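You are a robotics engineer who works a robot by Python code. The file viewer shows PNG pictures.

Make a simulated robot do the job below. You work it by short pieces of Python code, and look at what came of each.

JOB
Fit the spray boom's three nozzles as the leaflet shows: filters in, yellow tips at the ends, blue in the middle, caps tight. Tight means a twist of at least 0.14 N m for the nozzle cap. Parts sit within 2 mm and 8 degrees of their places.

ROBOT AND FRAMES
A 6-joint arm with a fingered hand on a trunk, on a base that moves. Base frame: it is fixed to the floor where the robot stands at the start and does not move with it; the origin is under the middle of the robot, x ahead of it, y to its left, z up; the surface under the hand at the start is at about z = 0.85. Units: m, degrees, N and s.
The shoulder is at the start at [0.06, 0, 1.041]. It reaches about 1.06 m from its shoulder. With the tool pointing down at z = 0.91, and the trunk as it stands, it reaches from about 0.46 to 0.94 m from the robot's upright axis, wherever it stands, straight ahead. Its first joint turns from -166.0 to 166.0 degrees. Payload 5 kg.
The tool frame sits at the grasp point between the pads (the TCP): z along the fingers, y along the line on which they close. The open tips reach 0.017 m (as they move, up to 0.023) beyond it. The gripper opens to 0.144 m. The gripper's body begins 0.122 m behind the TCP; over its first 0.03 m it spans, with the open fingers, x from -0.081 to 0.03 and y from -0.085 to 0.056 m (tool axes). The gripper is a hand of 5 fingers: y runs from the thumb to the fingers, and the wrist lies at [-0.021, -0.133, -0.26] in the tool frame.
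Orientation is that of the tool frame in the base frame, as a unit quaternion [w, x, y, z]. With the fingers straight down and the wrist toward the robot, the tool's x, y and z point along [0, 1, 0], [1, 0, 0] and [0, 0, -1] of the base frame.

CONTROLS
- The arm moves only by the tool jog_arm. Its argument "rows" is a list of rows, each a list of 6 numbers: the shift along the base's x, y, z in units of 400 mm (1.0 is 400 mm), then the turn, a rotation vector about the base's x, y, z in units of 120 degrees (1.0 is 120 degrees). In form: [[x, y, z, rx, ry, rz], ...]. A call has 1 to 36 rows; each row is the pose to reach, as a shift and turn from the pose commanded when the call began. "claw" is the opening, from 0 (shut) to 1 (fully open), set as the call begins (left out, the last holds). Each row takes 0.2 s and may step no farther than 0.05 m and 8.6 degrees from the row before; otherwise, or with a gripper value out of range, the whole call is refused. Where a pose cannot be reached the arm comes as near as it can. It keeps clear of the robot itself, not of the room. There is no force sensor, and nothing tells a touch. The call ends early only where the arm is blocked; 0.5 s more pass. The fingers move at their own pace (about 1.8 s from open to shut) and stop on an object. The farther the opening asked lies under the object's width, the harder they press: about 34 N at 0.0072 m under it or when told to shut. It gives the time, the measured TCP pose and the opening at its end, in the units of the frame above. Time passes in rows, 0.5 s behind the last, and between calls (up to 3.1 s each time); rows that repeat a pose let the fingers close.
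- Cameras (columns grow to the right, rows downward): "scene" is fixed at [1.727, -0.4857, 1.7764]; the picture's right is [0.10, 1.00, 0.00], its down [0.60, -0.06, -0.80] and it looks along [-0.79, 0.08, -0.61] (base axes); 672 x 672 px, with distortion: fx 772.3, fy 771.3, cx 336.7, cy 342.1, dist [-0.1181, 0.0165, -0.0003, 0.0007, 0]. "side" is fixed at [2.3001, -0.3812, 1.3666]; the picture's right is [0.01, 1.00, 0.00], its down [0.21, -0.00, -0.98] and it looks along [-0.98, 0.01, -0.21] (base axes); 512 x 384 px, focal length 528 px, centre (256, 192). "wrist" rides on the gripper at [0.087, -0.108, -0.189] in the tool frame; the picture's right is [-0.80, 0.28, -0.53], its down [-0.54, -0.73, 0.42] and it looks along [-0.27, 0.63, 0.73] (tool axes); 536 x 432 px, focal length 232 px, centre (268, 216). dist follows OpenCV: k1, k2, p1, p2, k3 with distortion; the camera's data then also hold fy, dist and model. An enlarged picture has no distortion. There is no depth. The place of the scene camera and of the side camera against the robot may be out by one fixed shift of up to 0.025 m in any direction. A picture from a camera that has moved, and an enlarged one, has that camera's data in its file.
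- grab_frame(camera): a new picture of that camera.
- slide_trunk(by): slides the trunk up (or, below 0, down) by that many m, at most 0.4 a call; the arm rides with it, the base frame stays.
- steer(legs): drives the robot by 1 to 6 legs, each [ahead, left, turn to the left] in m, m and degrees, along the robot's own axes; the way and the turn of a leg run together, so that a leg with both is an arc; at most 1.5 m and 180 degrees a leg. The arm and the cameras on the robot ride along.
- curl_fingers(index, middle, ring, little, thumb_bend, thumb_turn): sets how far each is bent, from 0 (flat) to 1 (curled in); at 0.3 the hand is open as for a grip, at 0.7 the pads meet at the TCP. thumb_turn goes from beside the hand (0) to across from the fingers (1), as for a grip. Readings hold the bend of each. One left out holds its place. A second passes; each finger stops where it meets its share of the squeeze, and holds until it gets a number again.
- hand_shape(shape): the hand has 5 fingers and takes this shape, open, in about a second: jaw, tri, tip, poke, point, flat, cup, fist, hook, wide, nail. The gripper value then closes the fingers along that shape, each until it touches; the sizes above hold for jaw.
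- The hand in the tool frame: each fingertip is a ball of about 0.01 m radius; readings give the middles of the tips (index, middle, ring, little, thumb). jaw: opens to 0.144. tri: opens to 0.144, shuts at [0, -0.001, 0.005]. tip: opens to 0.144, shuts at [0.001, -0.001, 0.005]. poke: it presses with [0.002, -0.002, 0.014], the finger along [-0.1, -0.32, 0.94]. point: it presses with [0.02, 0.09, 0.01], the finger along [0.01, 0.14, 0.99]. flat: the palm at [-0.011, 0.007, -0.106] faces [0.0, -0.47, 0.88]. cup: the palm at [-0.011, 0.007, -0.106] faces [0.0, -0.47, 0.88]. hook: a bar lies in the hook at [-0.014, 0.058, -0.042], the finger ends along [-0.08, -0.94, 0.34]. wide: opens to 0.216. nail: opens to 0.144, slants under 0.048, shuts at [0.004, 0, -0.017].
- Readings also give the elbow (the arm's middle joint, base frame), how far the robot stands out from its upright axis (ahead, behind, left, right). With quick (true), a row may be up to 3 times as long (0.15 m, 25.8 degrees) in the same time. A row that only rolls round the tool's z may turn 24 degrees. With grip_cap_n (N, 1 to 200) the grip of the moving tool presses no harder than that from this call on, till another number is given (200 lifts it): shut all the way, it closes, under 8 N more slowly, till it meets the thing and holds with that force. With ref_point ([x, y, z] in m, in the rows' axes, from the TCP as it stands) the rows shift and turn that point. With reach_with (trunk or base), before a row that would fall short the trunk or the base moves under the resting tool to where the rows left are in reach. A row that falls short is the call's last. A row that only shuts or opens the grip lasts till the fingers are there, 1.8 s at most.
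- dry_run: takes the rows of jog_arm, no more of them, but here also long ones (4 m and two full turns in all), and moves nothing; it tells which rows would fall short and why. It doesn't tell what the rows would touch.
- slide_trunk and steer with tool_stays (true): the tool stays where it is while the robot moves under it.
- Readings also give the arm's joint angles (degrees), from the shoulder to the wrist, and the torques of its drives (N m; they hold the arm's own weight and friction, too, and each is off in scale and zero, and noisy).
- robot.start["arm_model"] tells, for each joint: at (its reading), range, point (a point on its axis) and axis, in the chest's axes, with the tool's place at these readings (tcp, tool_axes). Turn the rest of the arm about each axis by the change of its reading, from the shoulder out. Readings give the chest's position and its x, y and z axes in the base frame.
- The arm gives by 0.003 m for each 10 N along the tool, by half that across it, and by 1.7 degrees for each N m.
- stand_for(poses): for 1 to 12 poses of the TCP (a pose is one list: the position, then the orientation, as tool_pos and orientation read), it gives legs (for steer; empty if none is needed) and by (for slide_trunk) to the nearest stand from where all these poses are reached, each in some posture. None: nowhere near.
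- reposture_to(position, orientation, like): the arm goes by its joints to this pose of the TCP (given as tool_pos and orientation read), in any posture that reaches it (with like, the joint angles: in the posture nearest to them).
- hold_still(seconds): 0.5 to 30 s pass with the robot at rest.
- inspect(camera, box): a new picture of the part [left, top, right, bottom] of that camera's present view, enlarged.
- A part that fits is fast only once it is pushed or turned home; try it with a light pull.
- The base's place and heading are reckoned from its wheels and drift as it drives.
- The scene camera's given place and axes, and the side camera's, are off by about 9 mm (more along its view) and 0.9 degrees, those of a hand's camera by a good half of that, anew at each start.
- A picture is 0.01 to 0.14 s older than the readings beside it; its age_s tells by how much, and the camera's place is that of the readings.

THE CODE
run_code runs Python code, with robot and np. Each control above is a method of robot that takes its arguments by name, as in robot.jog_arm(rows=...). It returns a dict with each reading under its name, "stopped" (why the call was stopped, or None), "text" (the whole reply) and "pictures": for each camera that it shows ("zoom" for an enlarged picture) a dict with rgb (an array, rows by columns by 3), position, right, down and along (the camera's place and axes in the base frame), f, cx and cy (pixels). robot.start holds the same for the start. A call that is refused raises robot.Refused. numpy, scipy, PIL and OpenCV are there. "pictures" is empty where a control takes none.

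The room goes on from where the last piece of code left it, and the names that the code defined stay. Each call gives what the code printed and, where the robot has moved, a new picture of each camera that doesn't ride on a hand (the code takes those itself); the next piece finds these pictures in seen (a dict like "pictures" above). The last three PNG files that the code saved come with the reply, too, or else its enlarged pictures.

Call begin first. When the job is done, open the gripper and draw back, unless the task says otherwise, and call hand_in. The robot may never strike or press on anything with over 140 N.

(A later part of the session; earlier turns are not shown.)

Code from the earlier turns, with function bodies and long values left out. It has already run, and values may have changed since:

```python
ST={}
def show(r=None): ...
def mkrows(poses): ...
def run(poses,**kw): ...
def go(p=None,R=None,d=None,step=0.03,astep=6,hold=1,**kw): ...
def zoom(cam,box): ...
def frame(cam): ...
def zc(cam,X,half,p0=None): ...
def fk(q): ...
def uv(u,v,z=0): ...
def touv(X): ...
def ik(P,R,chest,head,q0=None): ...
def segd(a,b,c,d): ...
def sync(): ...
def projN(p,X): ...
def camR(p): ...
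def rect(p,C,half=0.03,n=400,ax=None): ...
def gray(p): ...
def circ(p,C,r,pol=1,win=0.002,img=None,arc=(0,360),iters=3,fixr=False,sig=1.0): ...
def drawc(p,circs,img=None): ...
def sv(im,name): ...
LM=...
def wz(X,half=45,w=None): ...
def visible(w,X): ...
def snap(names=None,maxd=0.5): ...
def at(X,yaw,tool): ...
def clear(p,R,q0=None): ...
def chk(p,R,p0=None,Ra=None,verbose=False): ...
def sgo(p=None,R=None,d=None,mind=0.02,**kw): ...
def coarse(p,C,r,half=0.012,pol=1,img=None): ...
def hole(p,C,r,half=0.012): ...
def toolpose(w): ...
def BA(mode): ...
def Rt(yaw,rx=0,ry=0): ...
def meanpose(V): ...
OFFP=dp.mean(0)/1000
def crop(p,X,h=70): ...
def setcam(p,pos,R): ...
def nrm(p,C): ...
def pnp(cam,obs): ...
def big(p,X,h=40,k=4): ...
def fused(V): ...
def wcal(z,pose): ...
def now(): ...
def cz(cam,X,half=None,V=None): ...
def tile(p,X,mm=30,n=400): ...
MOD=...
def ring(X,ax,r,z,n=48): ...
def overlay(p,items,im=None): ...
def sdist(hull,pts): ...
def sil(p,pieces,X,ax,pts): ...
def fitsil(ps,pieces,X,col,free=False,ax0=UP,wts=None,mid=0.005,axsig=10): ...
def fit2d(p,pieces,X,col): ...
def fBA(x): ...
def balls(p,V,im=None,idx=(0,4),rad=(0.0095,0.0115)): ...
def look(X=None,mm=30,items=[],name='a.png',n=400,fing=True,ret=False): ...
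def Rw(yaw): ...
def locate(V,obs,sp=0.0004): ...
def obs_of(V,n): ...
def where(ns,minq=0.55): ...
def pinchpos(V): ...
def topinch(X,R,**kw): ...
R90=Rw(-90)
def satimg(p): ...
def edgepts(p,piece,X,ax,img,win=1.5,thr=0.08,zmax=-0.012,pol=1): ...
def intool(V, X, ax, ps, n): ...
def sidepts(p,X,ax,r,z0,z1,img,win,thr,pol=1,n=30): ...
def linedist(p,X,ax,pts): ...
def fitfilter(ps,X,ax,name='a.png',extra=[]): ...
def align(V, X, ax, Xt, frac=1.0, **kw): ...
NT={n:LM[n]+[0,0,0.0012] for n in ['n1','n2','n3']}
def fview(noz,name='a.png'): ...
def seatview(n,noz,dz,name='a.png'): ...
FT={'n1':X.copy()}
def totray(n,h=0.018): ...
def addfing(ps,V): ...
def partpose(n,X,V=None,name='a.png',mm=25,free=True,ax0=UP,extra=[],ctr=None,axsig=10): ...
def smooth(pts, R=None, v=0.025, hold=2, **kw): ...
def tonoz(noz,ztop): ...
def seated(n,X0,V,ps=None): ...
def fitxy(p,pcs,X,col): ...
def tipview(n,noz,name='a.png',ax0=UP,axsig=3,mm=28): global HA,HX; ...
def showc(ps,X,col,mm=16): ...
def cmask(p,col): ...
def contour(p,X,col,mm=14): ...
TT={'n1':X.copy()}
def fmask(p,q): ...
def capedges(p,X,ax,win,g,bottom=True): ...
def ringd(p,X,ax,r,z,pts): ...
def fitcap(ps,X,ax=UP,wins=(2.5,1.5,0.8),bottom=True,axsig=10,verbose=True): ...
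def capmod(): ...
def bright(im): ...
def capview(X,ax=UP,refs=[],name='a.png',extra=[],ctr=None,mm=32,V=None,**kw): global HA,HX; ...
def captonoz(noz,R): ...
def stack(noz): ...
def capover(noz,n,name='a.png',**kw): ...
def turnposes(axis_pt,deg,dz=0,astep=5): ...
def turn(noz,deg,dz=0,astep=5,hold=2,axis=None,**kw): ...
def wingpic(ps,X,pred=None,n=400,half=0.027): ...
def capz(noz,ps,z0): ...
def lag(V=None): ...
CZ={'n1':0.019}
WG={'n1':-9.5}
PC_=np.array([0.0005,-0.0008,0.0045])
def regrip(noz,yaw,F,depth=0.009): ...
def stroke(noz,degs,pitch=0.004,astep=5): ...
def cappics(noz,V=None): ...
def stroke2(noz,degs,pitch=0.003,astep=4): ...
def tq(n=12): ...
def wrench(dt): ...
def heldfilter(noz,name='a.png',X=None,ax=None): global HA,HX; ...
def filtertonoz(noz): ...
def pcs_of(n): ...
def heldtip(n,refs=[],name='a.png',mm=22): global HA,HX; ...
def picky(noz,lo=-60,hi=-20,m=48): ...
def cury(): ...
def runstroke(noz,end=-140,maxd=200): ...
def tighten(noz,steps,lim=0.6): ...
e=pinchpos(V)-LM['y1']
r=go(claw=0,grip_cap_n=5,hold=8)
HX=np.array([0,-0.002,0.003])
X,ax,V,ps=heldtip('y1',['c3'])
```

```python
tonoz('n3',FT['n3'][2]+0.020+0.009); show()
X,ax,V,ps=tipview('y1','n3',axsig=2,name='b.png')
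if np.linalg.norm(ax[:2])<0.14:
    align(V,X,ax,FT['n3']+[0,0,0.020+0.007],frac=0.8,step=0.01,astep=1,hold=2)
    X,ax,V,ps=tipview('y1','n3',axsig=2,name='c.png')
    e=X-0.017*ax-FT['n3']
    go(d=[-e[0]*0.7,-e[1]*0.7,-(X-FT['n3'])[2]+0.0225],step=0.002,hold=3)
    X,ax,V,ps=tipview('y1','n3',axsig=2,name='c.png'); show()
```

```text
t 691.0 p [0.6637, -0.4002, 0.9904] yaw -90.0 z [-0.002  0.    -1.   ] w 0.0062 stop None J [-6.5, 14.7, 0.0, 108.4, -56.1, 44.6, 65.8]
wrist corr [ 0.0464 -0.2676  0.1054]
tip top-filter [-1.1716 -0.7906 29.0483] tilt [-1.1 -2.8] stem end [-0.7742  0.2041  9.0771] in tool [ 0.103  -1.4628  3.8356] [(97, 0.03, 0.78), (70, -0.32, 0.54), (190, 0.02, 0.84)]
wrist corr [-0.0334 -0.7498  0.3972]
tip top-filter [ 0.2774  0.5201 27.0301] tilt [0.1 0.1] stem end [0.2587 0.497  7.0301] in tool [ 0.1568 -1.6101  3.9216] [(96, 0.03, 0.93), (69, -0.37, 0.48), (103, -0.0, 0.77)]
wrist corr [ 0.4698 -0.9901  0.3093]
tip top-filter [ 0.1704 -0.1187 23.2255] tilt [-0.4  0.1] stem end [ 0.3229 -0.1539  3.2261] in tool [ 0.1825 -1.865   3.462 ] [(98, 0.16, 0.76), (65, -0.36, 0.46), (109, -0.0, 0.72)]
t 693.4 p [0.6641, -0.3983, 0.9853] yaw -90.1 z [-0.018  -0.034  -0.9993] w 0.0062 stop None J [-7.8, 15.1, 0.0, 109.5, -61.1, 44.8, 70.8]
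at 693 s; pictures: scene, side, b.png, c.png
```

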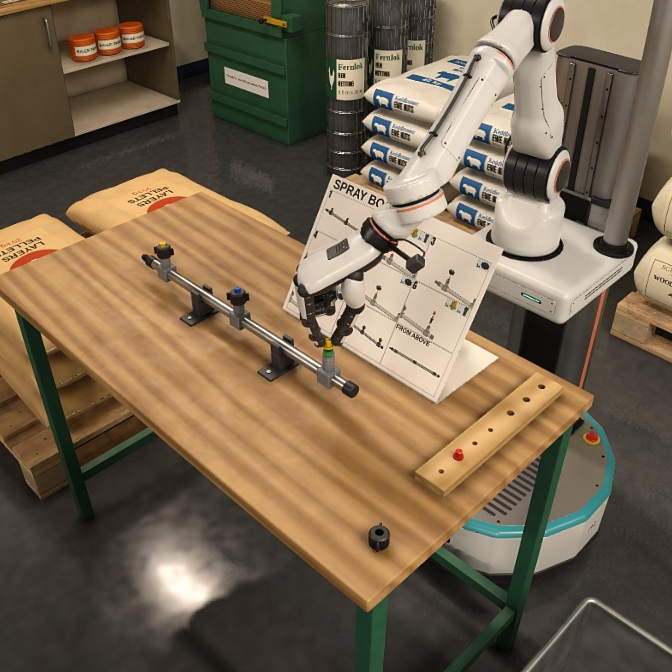

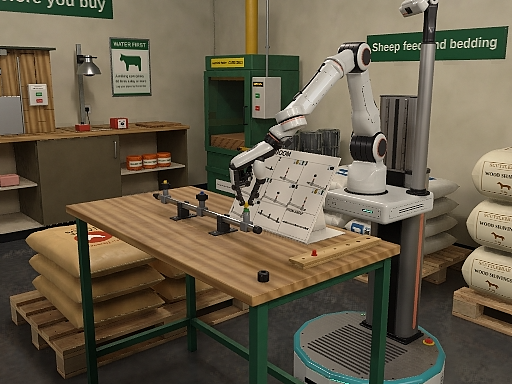

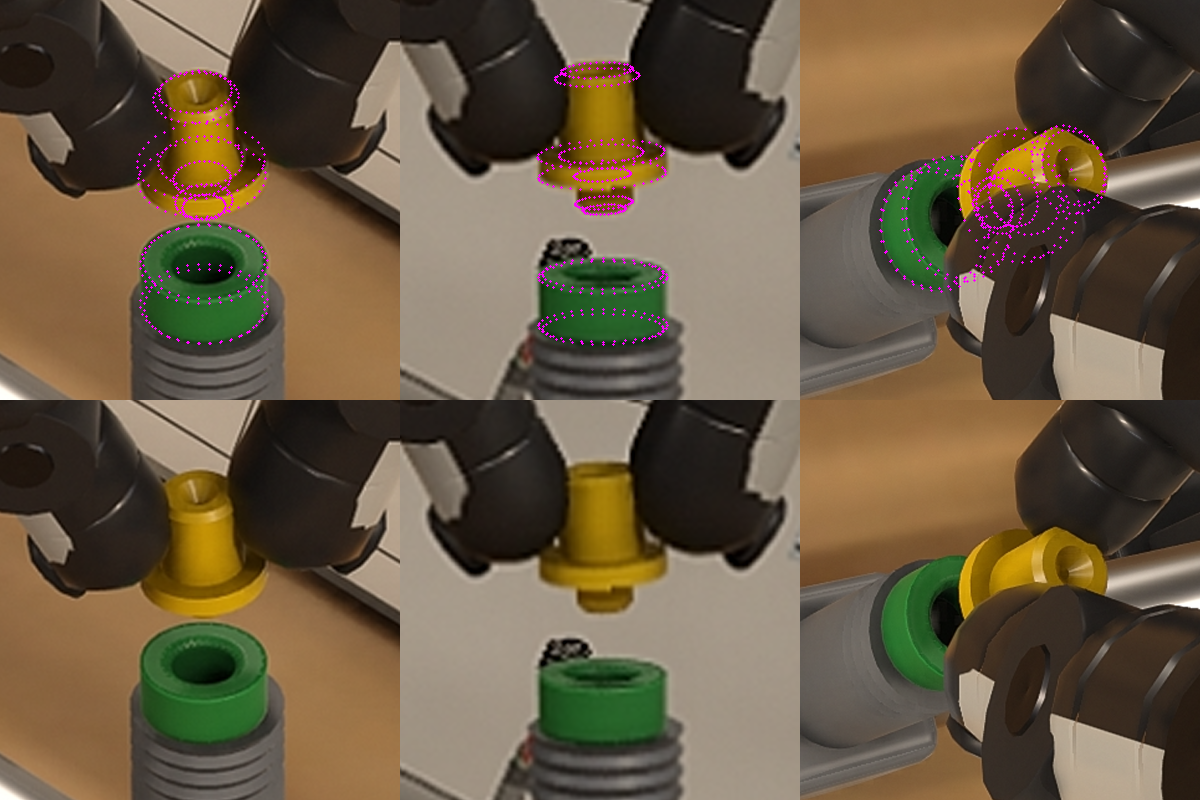

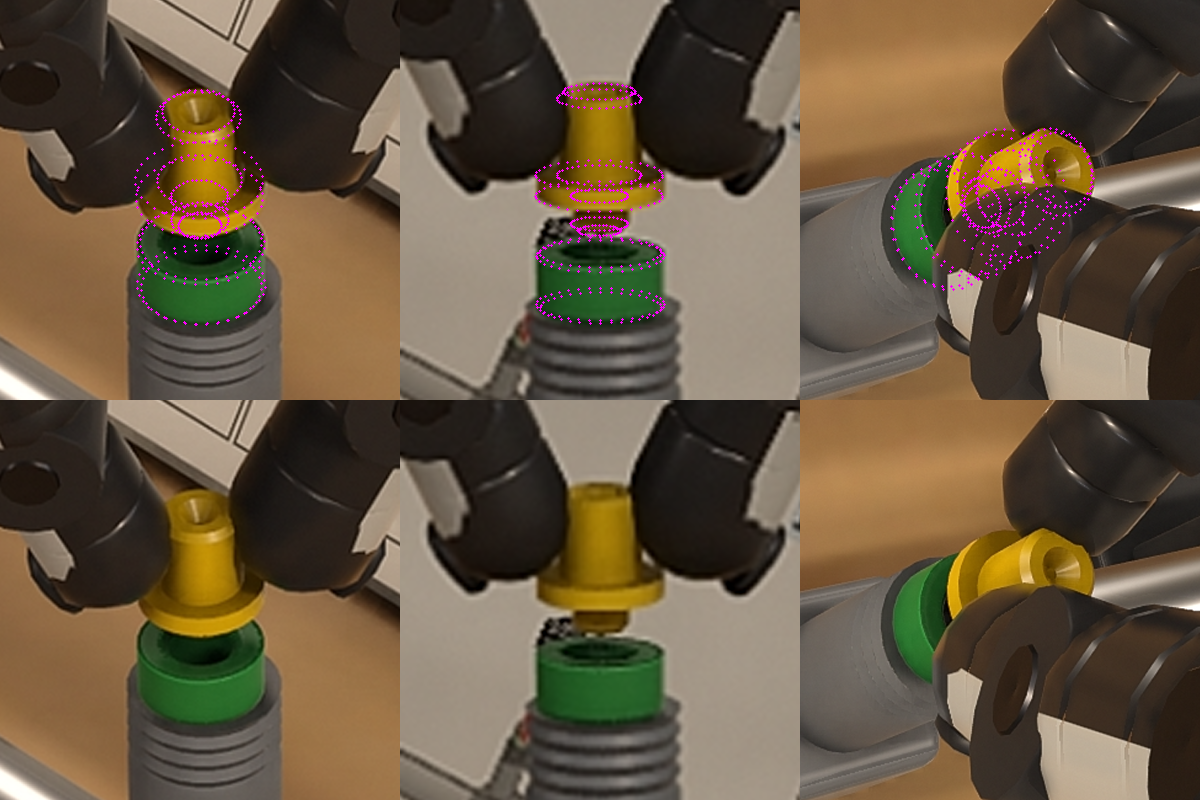

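```python
go(d=[-0.0005,0.0003,-0.008],step=0.0015,hold=3)
X,ax,V,ps=tipview('y1','n3',axsig=2,name='b.png'); show()
if (X-FT['n3'])[2]<0.0163 and np.linalg.norm((X-FT['n3'])[:2])<0.0015:
    go(claw=0.026/0.144+0.005,hold=5)
    go(d=[0,0,0.012],step=0.006,hold=0); go(d=[0,0,0.02],R=R90,step=0.008,hold=3)
    X,ax,V,ps=seatview('y1','n3',0.023); TT['n3']=X.copy()
for y in [-55,-60,-65,-70]:
    R=Rw(y); print(y,clear(LM['c3']-[0,0,0.004],R)[:3],clear(LM['c3']+[0,0,0.1],R)[2:])
```

```text
wrist corr [ 0.4729 -1.7623  0.7331]
tip top-filter [-0.0337  0.5118 15.6637] tilt [0.1 2.7] stem end [-0.0799 -0.4259 -4.3143] in tool [ 0.2695 -2.6848  3.2021] [(95, 0.08, 0.82), (61, -0.41, 0.41), (116, 0.02, 0.63)]
t 695.3 p [0.6641, -0.3973, 0.9769] yaw -90.1 z [-0.018  -0.034  -0.9993] w 0.0062 stop None J [-7.8, 15.7, 0.0, 110.0, -61.9, 44.0, 72.4]
top [ 0.6637 -0.3967  0.9724] tilt deg [-1.1 -0.8] in tool mm [-0.26 -1.14 35.5 ] [(198, 0.18, 0.85), (109, -0.11, 0.78), (103, 0.02, 0.75)]
top-nozzle [-0.2595  0.0389 22.6933]
-55 (np.float64(0.08138829787961918), 33, np.float64(9.133856041892269e-15)) (np.float64(1.0442565024182162e-08), array([-22.5155,  50.5437,   0.    ,  55.0116, -36.5626,  50.0089,  26.7279]))
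-60 (np.float64(0.07769578415149825), 33, np.float64(1.23884479949523e-13)) (np.float64(2.7644700859355135e-13), array([-23.409 ,  51.5302,   0.    ,  53.2922, -41.0047,  53.6867,  32.5481]))
-65 (np.float64(0.07314328048110189), 32, np.float64(2.5783765870245026e-12)) (np.float64(1.2748045067169111e-11), array([-24.2571,  52.8303,   0.    ,  51.018 , -44.9234,  57.9225,  37.3934]))
-70 (np.float64(0.06688329839925361), 32, np.float64(5.1239162243192486e-11)) (np.float64(4.880517941894495e-10), array([-25.051 ,  54.4795,   0.    ,  48.1189, -48.4058,  62.6738,  41.3146]))
at 700 s; pictures: scene, side, b.png, a.png
```

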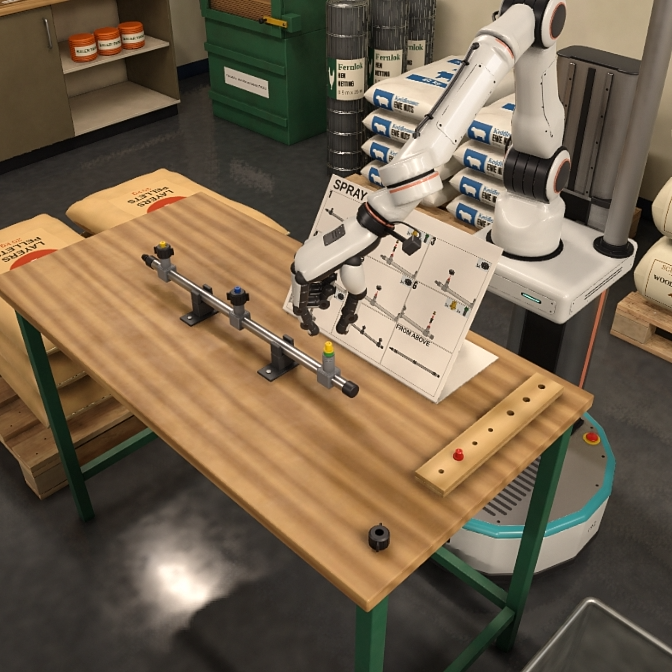

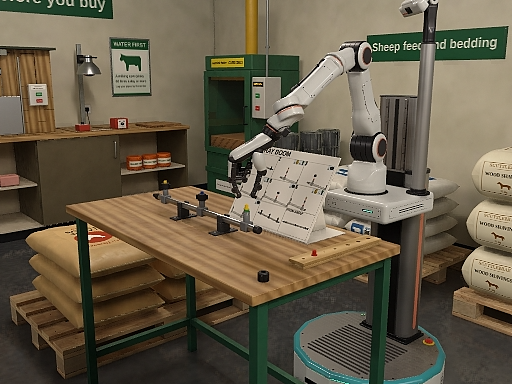

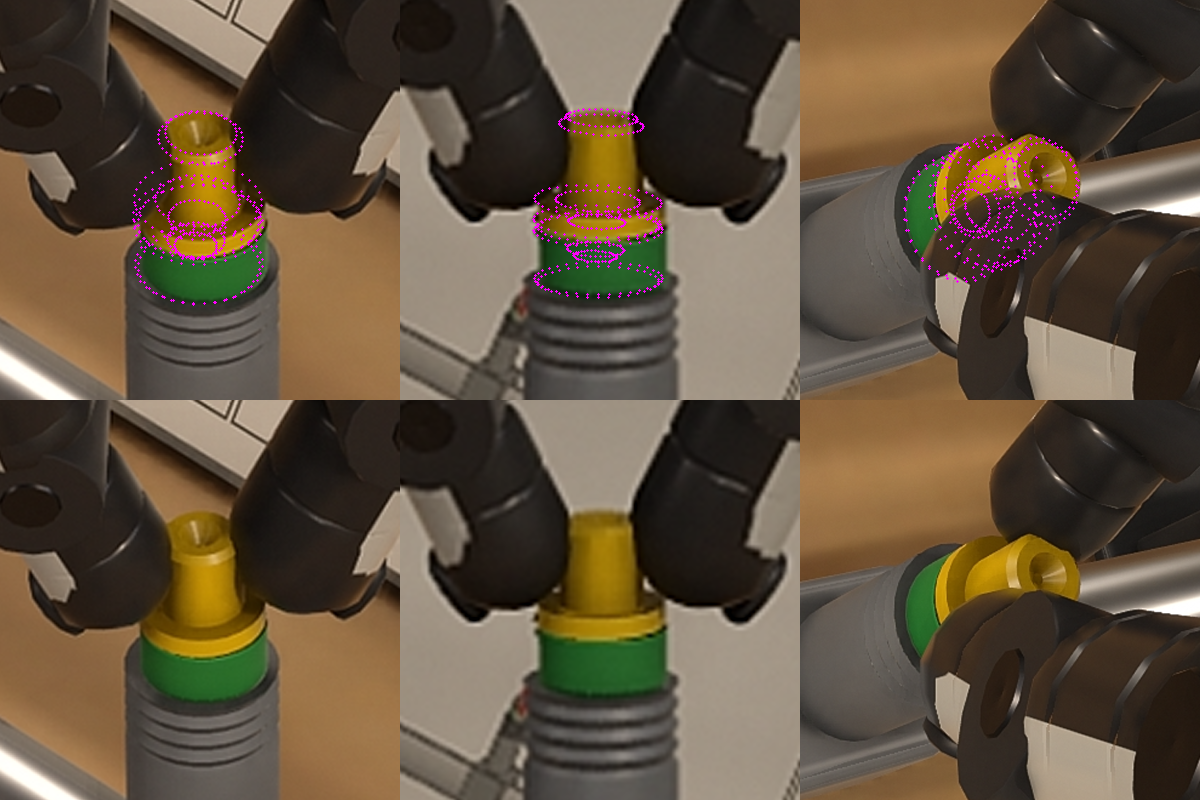

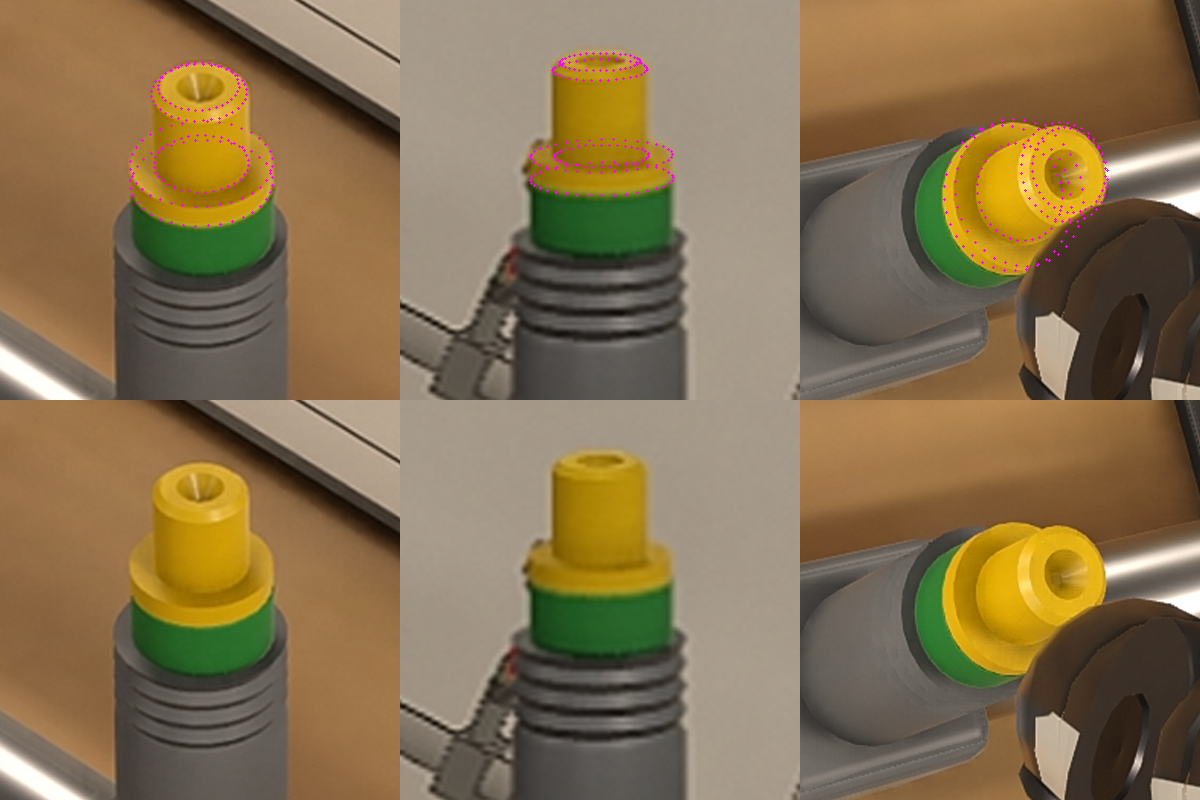

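```python
q=None
for y in range(-10,-171,-10):
    R=Rw(y); d,i,e,q=clear(NT['n3']+[0,0,0.005]-R.apply(PC_),R,q); print(y,round(d,3),i,round(e,4),q.round(0))
PINCH=np.array([0.0004,-0.0012,0.0045])
sgo(p=[ST['cp'][0],ST['cp'][1],1.04],claw=0.042/0.144+0.005)
R65=Rw(-65)
sgo(uv(0.45,0.85,1.03),R65,step=0.04); sgo(uv(0.54,0.914,0.96),R65,step=0.03)
topinch(LM['c3']+[0,0,0.02],R65,step=0.02,hold=3)
V=where(['c3']); e=pinchpos(V)-LM['c3']; print(e*1000); show()
go(d=[-e[0]*0.7,-e[1]*0.7,-e[2]-0.0083],step=0.006,hold=3)
V=where(['c3']); e=pinchpos(V)-LM['c3']; print(e*1000); show()
look(LM['c3']-[0,0,0.008],mm=42);
```

```text
-10 0.094 16 0.0 [  12.   22.    0.  103. -120.  -47.  107.]
-20 0.095 16 0.0 [  11.   20.    0.  107. -123.  -38.  113.]
-30 0.099 16 0.0 [   9.   17.    0.  110. -129.  -30.  123.]
-40 0.108 16 0.0 [   7.   16.    0.  112. -141.  -22.  140.]
-50 0.105 15 0.0004 [   4.   15.    0.  114. -164.  -17.  170.]
-60 0.097 26 0.0209 [   5.   14.    0.  116. -162.  -13.  172.]
-70 0.081 26 0.0418 [   6.   13.    0.  119. -157.   -8.  172.]
-80 0.062 27 0.0615 [   6.   12.    0.  123. -152.   -3.  172.]
-90 0.117 15 0.0 [ -7.  17.   0. 110. -59.  41.  72.]
-100 0.126 25 0.0 [ -9.  19.   0. 107. -61.  50.  79.]
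-110 0.132 1 0.0 [-10.  22.   0. 103. -62.  59.  83.]
-120 0.132 6 0.0 [-11.  25.   0.  99. -63.  68.  87.]
-130 0.124 6 0.0 [-12.  28.   0.  94. -63.  77.  90.]
-140 0.117 6 0.0 [-12.  32.   0.  88. -63.  86.  92.]
-150 0.112 6 0.0 [-12.  35.   0.  83. -63.  95.  94.]
-160 0.109 6 0.0 [-11.  39.   0.  77. -64. 104.  96.]
-170 0.108 6 0.0 [-10.  42.   0.  71. -64. 112.  98.]
c3 q 0.99; corr [-0.2644 -0.0662  0.0831]
[-0.3667 -0.1116 20.1276]
t 705.5 p [1.003, -0.3538, 0.8981] yaw -65.0 z [ 0.002   0.0004 -1.    ] w 0.043 stop None J [-23.9, 56.5, 0.0, 54.9, -46.5, 50.2, 45.1]
c3 q 1.00; corr [ 0.1186 -0.1842  0.107 ]
[ 0.4611  0.1472 -8.1819]
t 707.2 p [1.0039, -0.3533, 0.8694] yaw -65.0 z [ 0.002   0.0004 -1.    ] w 0.043 stop None J [-24.0, 58.6, 0.0, 55.2, -47.4, 47.9, 47.8]
at 707 s; pictures: scene, side, a.png
```

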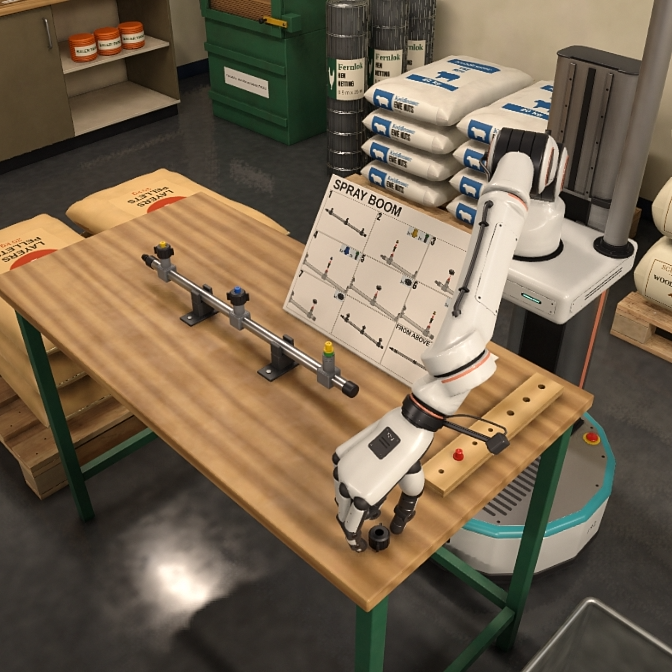

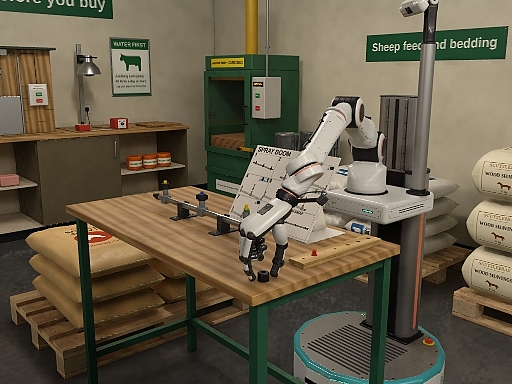

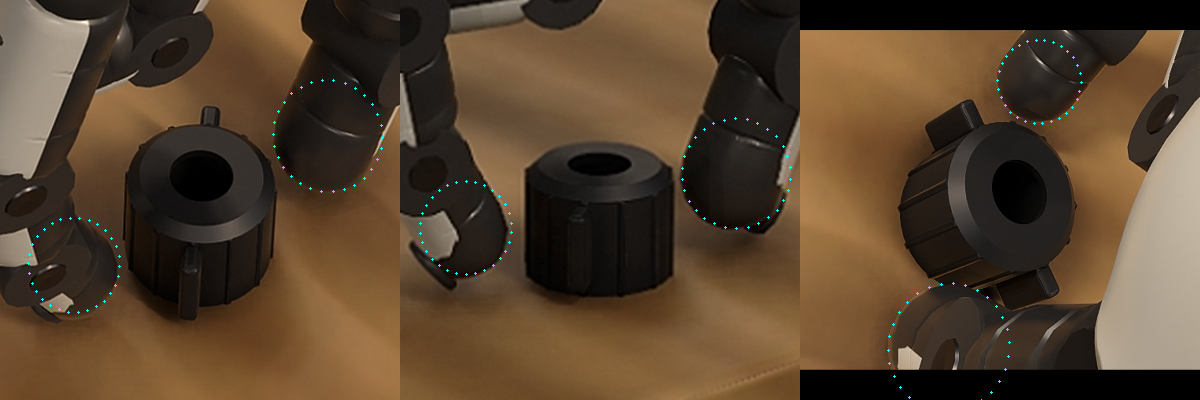

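```python
r=go(d=[-0.0002,0,0],claw=0,grip_cap_n=8,hold=8); show(); print(r['fingertips'])
go(d=[0,0,0.008],step=0.002,hold=0); go(d=[0,0,0.03],step=0.007,hold=3)
V=now(); P,R=V['pose']
X,ax,V,ps=capview(P+R.apply([0.0004,-0.0015,-0.004]),V=V,axsig=5,name='b.png')
assert np.linalg.norm(HX-[0,-0.001,-0.004])<0.003
R70=Rw(-70)
captonoz('n3',R70); show()
X,ax,V,ps=capover('n3','y1',axsig=5)
```

```text
t 710.0 p [1.0039, -0.3534, 0.8693] yaw -65.2 z [ 0.002   0.0004 -1.    ] w 0.0283 stop None J [-24.0, 58.6, 0.0, 55.2, -47.4, 47.9, 47.8]
[[0.0016, 0.0236, 0.0058], [-0.0116, -0.0033, -0.0825], [-0.0359, -0.0075, -0.0916], [-0.0525, -0.0073, -0.1001], [0.0, -0.0236, 0.0035]]
cap [ 1.0032 -0.3545  0.9119] tilt [-0.   0.3] [[('h', 89, 0.0), ('b', 24, 0.05), ('t', 24, 0.28)], [('h', 90, -0.03), ('b', 36, 0.07)], [('h', 74, -0.01), ('b', 22, 0.15), ('t', 28, 0.16)]]
 in tool [-0.0887  0.6585 -4.6452] [ 0.1 -0.2] w 0.0283
t 719.0 p [0.6636, -0.3955, 0.9975] yaw -70.0 z [-0.002  -0.0003 -1.    ] w 0.0283 stop None J [-1.7, 10.9, 0.0, 112.3, -38.6, 29.0, 38.8]
cap [ 0.6638 -0.397   1.0019] tilt [-0.2  0. ] [[('h', 89, 0.02), ('b', 28, 0.12)], [('h', 90, -0.02), ('b', 37, -0.05)], [('h', 72, -0.09), ('b', 22, 0.16), ('t', 37, 0.15)]]
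 in tool [-0.1374  1.1853 -4.374 ] [-0.3 -0.1] w 0.0283
cap top-noz [-0.1506 -0.354  52.1974] bottom [-0.071  -0.3686 28.8975] tip [-0.2595  0.0389 22.6933]
at 719 s; pictures: scene, side, b.png, a.png
```

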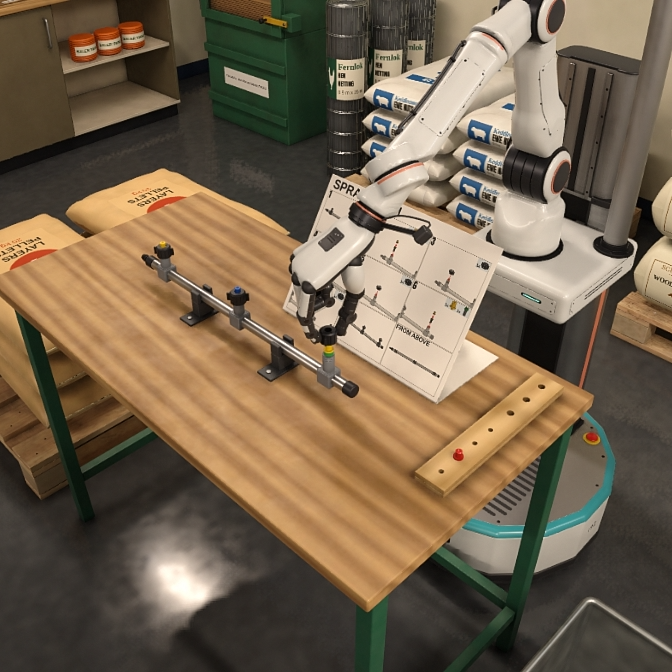

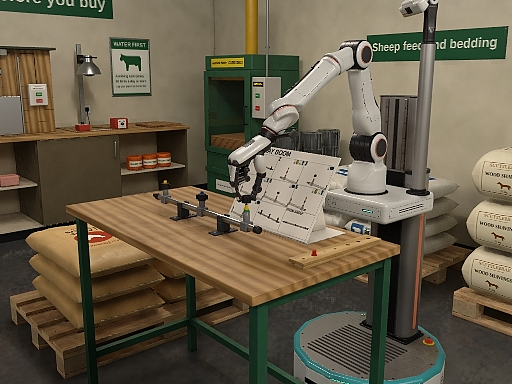

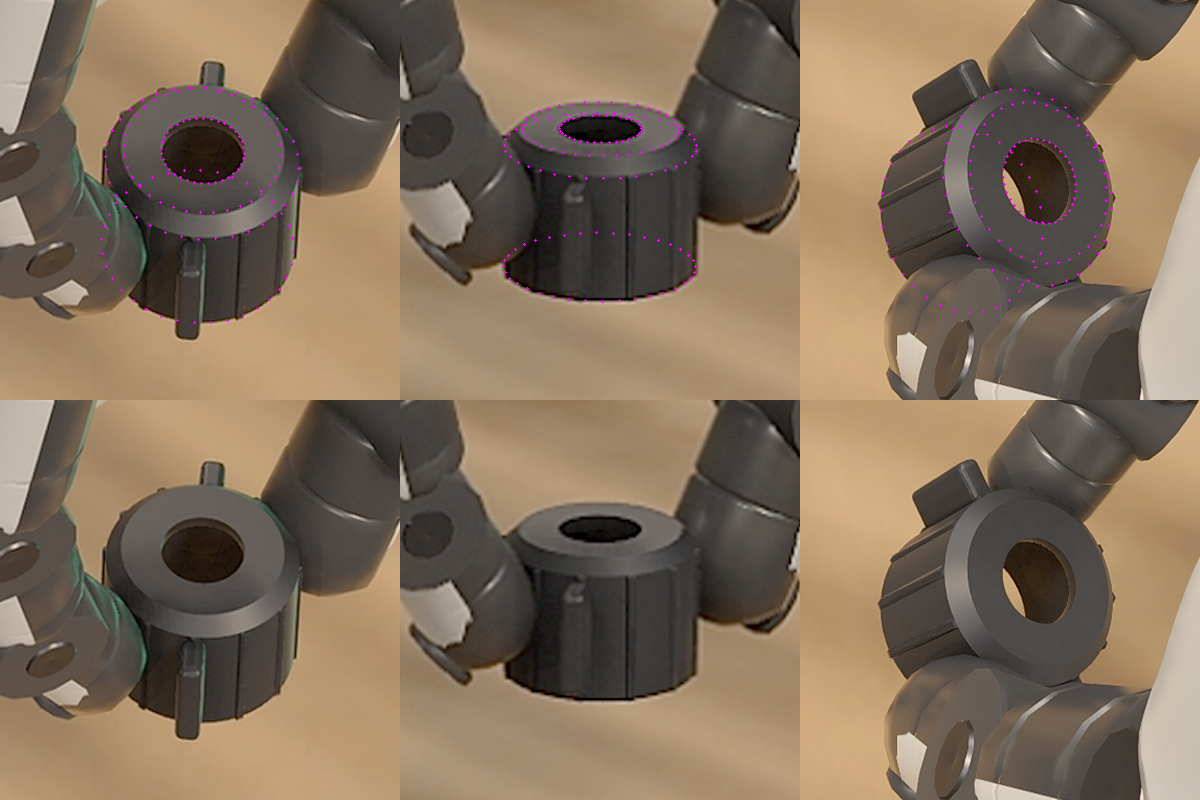

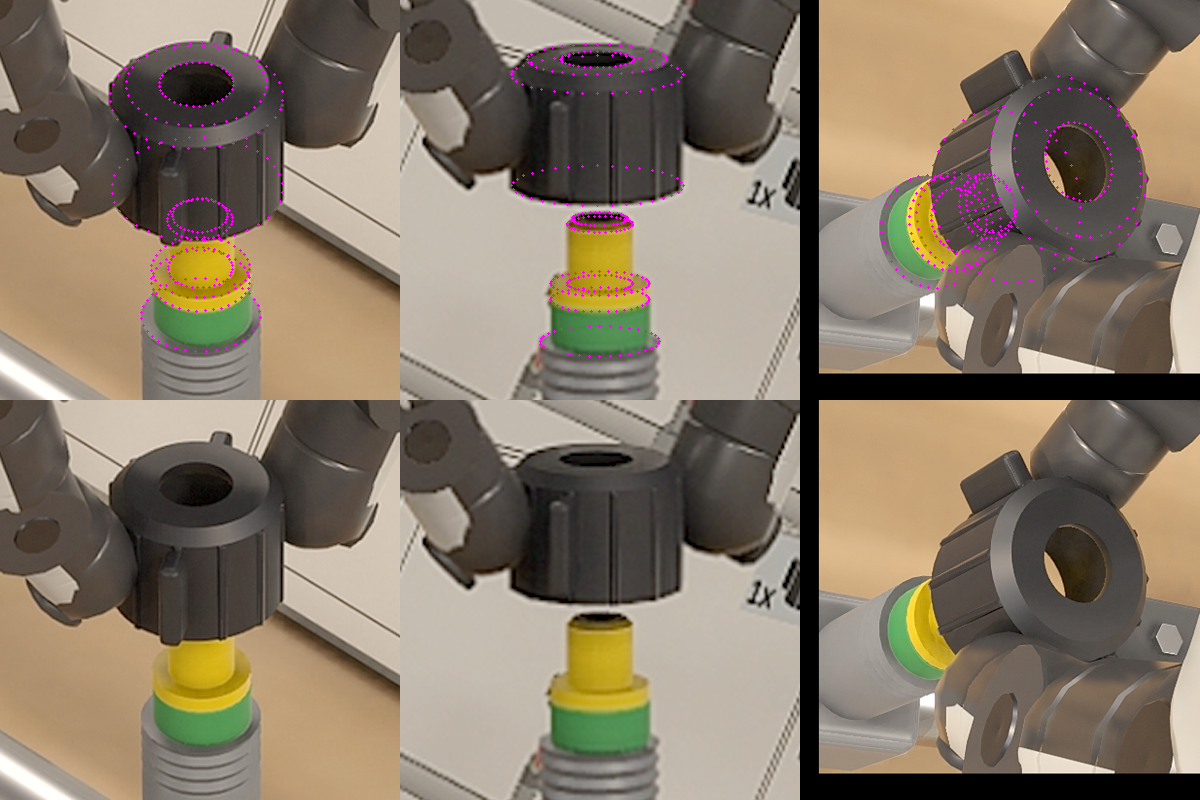

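```python
aim=NT['n3'].copy(); e=X-aim
go(d=[-e[0],-e[1],-0.005],step=0.003,hold=0)
go(d=[0,0,-e[2]+0.005+0.0275],step=0.003,hold=3)
X,ax,V,ps=capover('n3','y1',axsig=3,name=None); e=X-aim
go(d=[-e[0]*0.8,-e[1]*0.8,-0.001],hold=3)
X,ax,V,ps=capover('n3','y1',axsig=3,name='b.png'); e=X-aim
if np.linalg.norm(e[:2])<0.0009:
    go(d=[-e[0]*0.6,-e[1]*0.6,-e[2]+0.0186],step=0.001,hold=3)
    X,ax,V,ps=capover('n3','y1',axsig=3); show(); print(ST['r']['joint torques'])
    CZ['n3']=0.020; WG['n3']=-18.7
    V,ps,z=cappics('n3'); print(z*1000); sv(wingpic(ps,NT['n3']+[0,0,CZ['n3']],WG['n3']),'c.png')
```

```text
cap [ 0.6644 -0.3975  0.9777] tilt [-0.7  0.4] [[('h', 73, 0.0), ('b', 28, 0.21)], [('h', 90, -0.02), ('b', 22, -0.03)], [('h', 75, -0.03), ('b', 21, 0.12), ('t', 36, 0.26)]]
 in tool [ 0.2298  1.2473 -3.945 ] [-0.6 -0.6] w 0.0283
cap top-noz [ 0.4158 -0.7964 27.9782] bottom [ 0.6995 -0.9474  4.6805] tip [-0.2595  0.0389 22.6933]
cap [ 0.6645 -0.3968  0.9767] tilt [-0.9 -0.7] [[('h', 60, -0.01), ('b', 30, 0.11)], [('h', 90, -0.05), ('b', 19, -0.03)], [('h', 77, -0.3), ('b', 21, 0.28), ('t', 39, -0.01)]]
 in tool [ 0.0743  1.5265 -4.4163] [-1.1  0.3] w 0.0283
cap top-noz [ 0.5528 -0.0928 26.9982] bottom [0.9023 0.1835 3.7025] tip [-0.2595  0.0389 22.6933]
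cap [ 0.664  -0.3967  0.9698] tilt [-1.5 -0.8] [[('h', 26, 0.14), ('b', 33, -0.03)], [('h', 42, -0.04), ('b', 17, -0.08)], [('h', 59, 0.15), ('b', 22, 0.26), ('t', 38, -0.04)]]
 in tool [-0.1907  1.3242 -5.7106] [-1.6  0.3] w 0.0283
cap top-noz [-0.025  -0.0165 20.1096] bottom [ 0.567   0.2939 -3.1808] tip [-0.2595  0.0389 22.6933]
t 725.2 p [0.6637, -0.3954, 0.9657] yaw -70.0 z [ 0.0003 -0.002  -1.    ] w 0.0283 stop None J [-1.8, 13.5, 0.0, 114.1, -43.7, 24.7, 46.7]
[0.94, -22.54, 1.53, -13.8, -0.46, -1.23, -0.12]
[20.0554 20.2422]
at 725 s; pictures: scene, side, b.png, a.png, c.png
```

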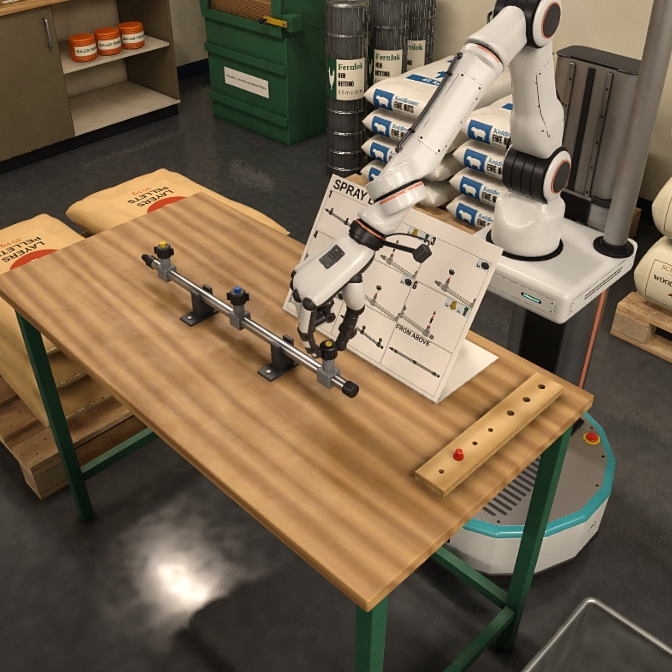

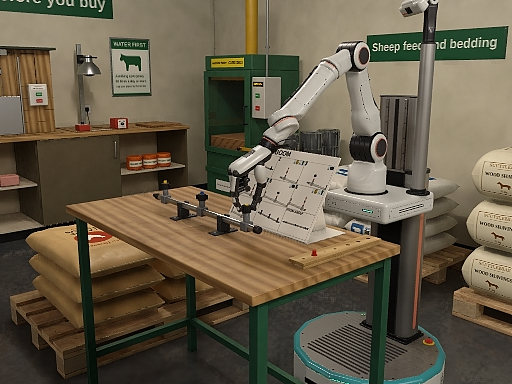

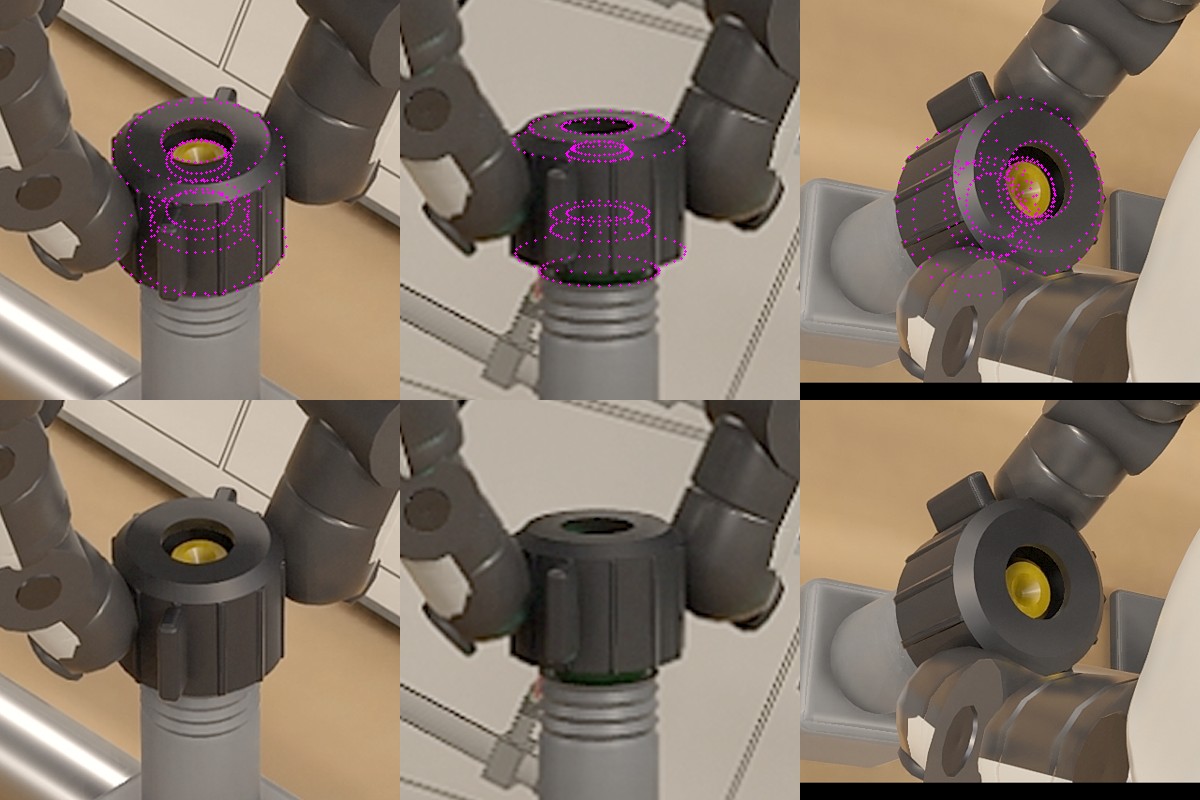

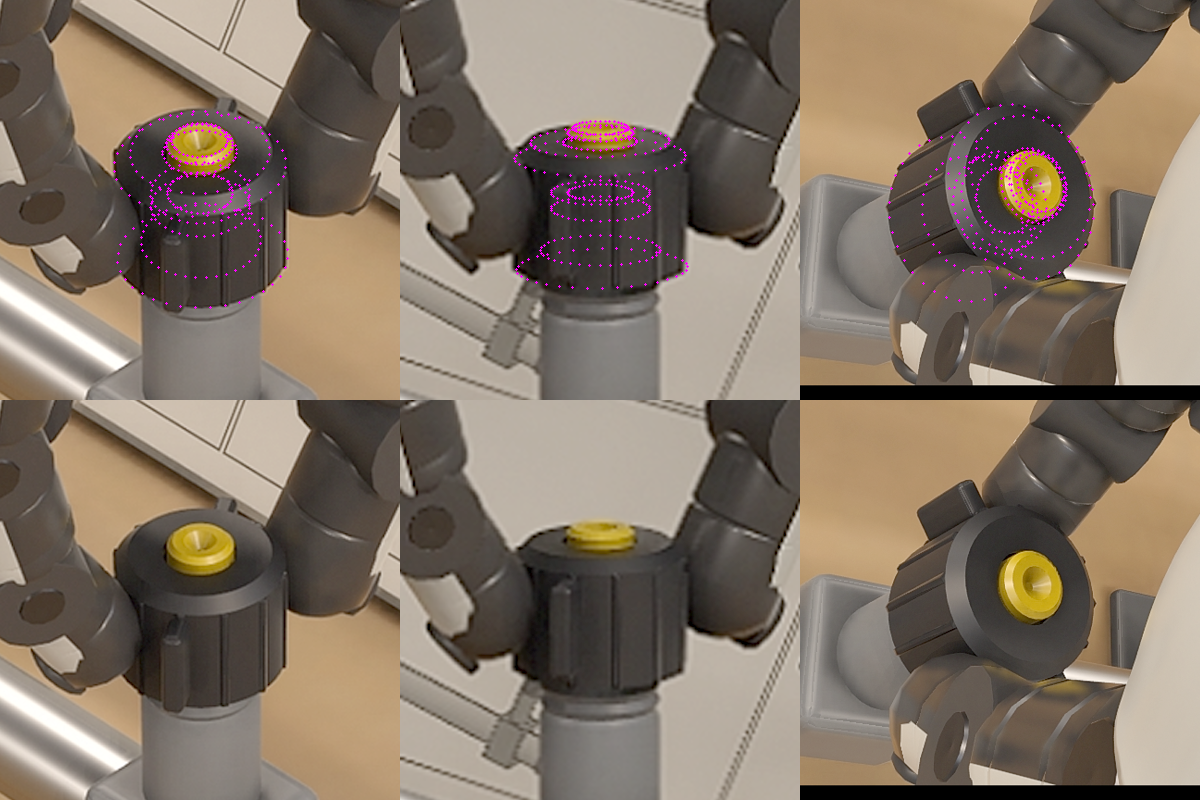

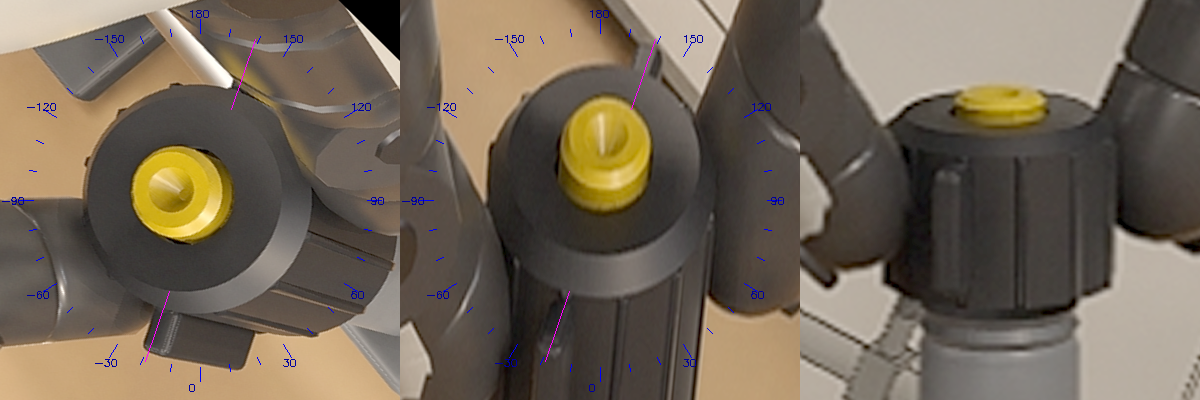

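```python
WG['n3']=-18
def cyc(noz,end=-160,maxd=200,start=None,hi=-58):
    d=min(cury()-end,maxd); z0=CZ[noz]
    turn(noz,-d,dz=-0.003*d/360,astep=4,hold=2); WG[noz]-=d-3; CZ[noz]-=0.003*d/360
    print('yaw %.0f lag'%cury(),lag().round(2),'tq',ST['r']['joint torques'][4:])
    y=picky(noz,lo=-100,hi=hi,m=46) if start is None else start
    w=regrip(noz,y,10)
    print('  stroke %.0f, sank %.2f (=%.0f deg), wing abs %.0f, new start %.0f'%(d,(z0-CZ[noz])*1000,(z0-CZ[noz])/0.003*360,WG[noz],y))
    if abs((z0-CZ[noz])/0.003*360-d)>25: sv(w,'a.png'); raise RuntimeError('cap did not follow')
    return w
print(robot.dry_run(rows=[[float(x) for x in row] for row in mkrows(turnposes(NT['n3']-OFFP,-112,-0.0005))])['text'])
sv(cyc('n3'),'a.png'); show()
```

```text
every row is in reach
fingertips at the last pose, as now bent (base frame): [[0.642, -0.396, 0.958], [0.669, -0.385, 1.046], [0.674, -0.361, 1.056], [0.675, -0.345, 1.063], [0.688, -0.398, 0.959]]
yaw -160 lag [-0.01  0.22 -0.04] tq [-1.44, -0.02, -0.13]
open: capz [19.2913 19.4799] pinch err [-0.5316  0.3652 10.5171]
gripped w 0.0264 [0.0013, 0.0206, 0.0063] [-0.0002, -0.0248, 0.0037]
  stroke 90, sank 0.76 (=92 deg), wing abs -105, new start -58
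t 739.0 p [0.6625, -0.3982, 0.9646] yaw -58.1 z [-0.0019 -0.0005 -1.    ] w 0.0264 stop None J [1.9, 13.5, 0.0, 114.2, -17.9, 18.3, 13.1]
at 739 s; pictures: scene, side, a.png
```

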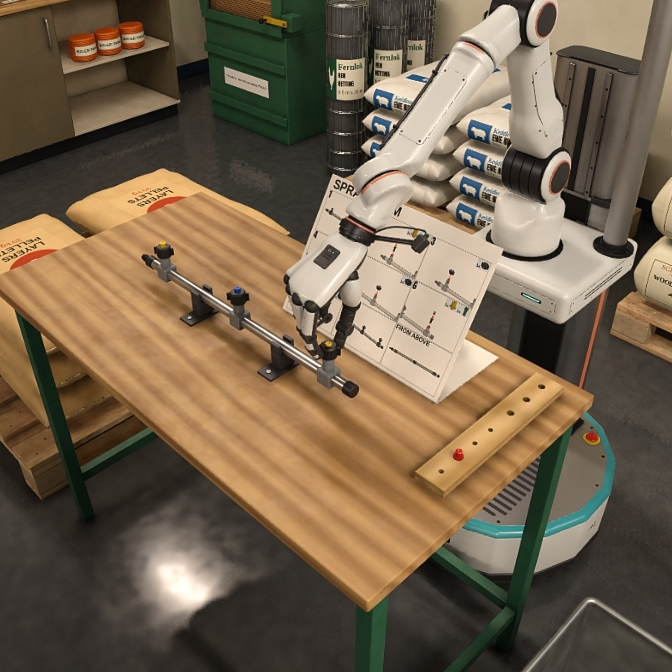

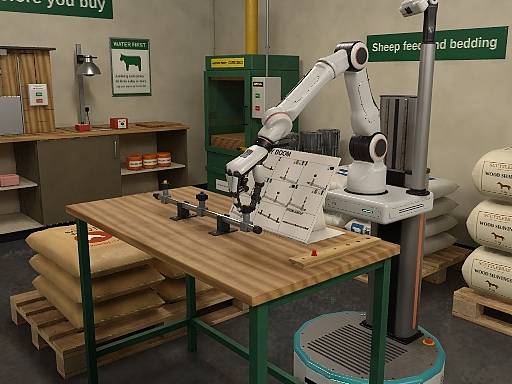

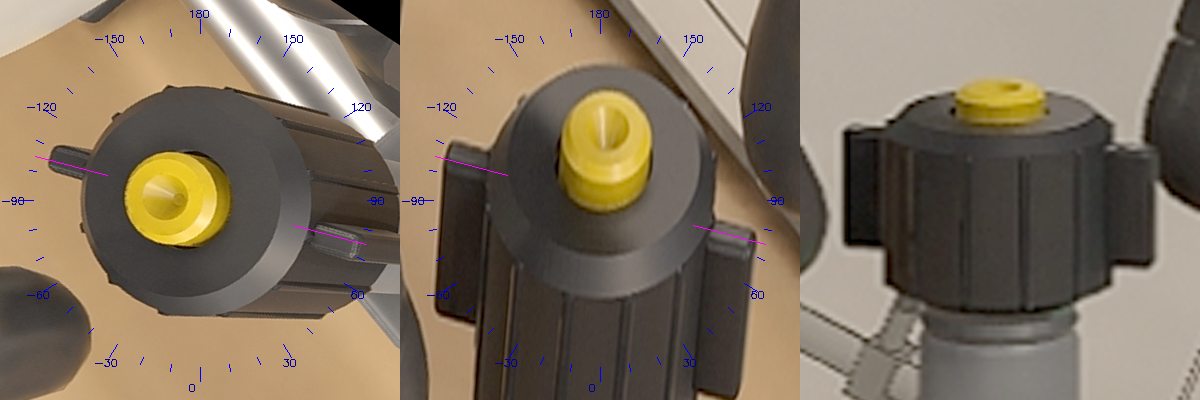

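```python
WG['n3']=-106
sv(np.vstack([cyc('n3') for k in range(3)]),'a.png')
```

```text
yaw -160 lag [0.06 0.21 0.01] tq [-1.96, -0.41, -0.02]
open: capz [18.3947 18.6624] pinch err [-0.4662 -0.1911 10.1704]
gripped w 0.0254 [-0.0004, 0.0226, 0.0055] [-0.0002, -0.0247, 0.0042]
  stroke 102, sank 0.90 (=108 deg), wing abs -205, new start -71
yaw -160 lag [0.33 0.04 0.03] tq [-1.81, -0.33, -0.11]
open: capz [17.8133 17.9359] pinch err [-0.0537  0.2121  9.0401]
gripped w 0.0213 [-0.0005, 0.0202, 0.0058] [0.0003, -0.025, 0.0039]
  stroke 89, sank 0.58 (=70 deg), wing abs -291, new start -58
yaw -160 lag [0.08 0.48 0.09] tq [-1.51, -0.16, -0.03]
open: capz [16.8848 17.1821] pinch err [-0.6809 -0.2768  7.9073]
gripped w 0.0208 [0.0019, 0.0203, 0.0066] [-0.0001, -0.0258, 0.0044]
  stroke 102, sank 0.93 (=111 deg), wing abs -390, new start -76
at 781 s; pictures: scene, side, a.png
```

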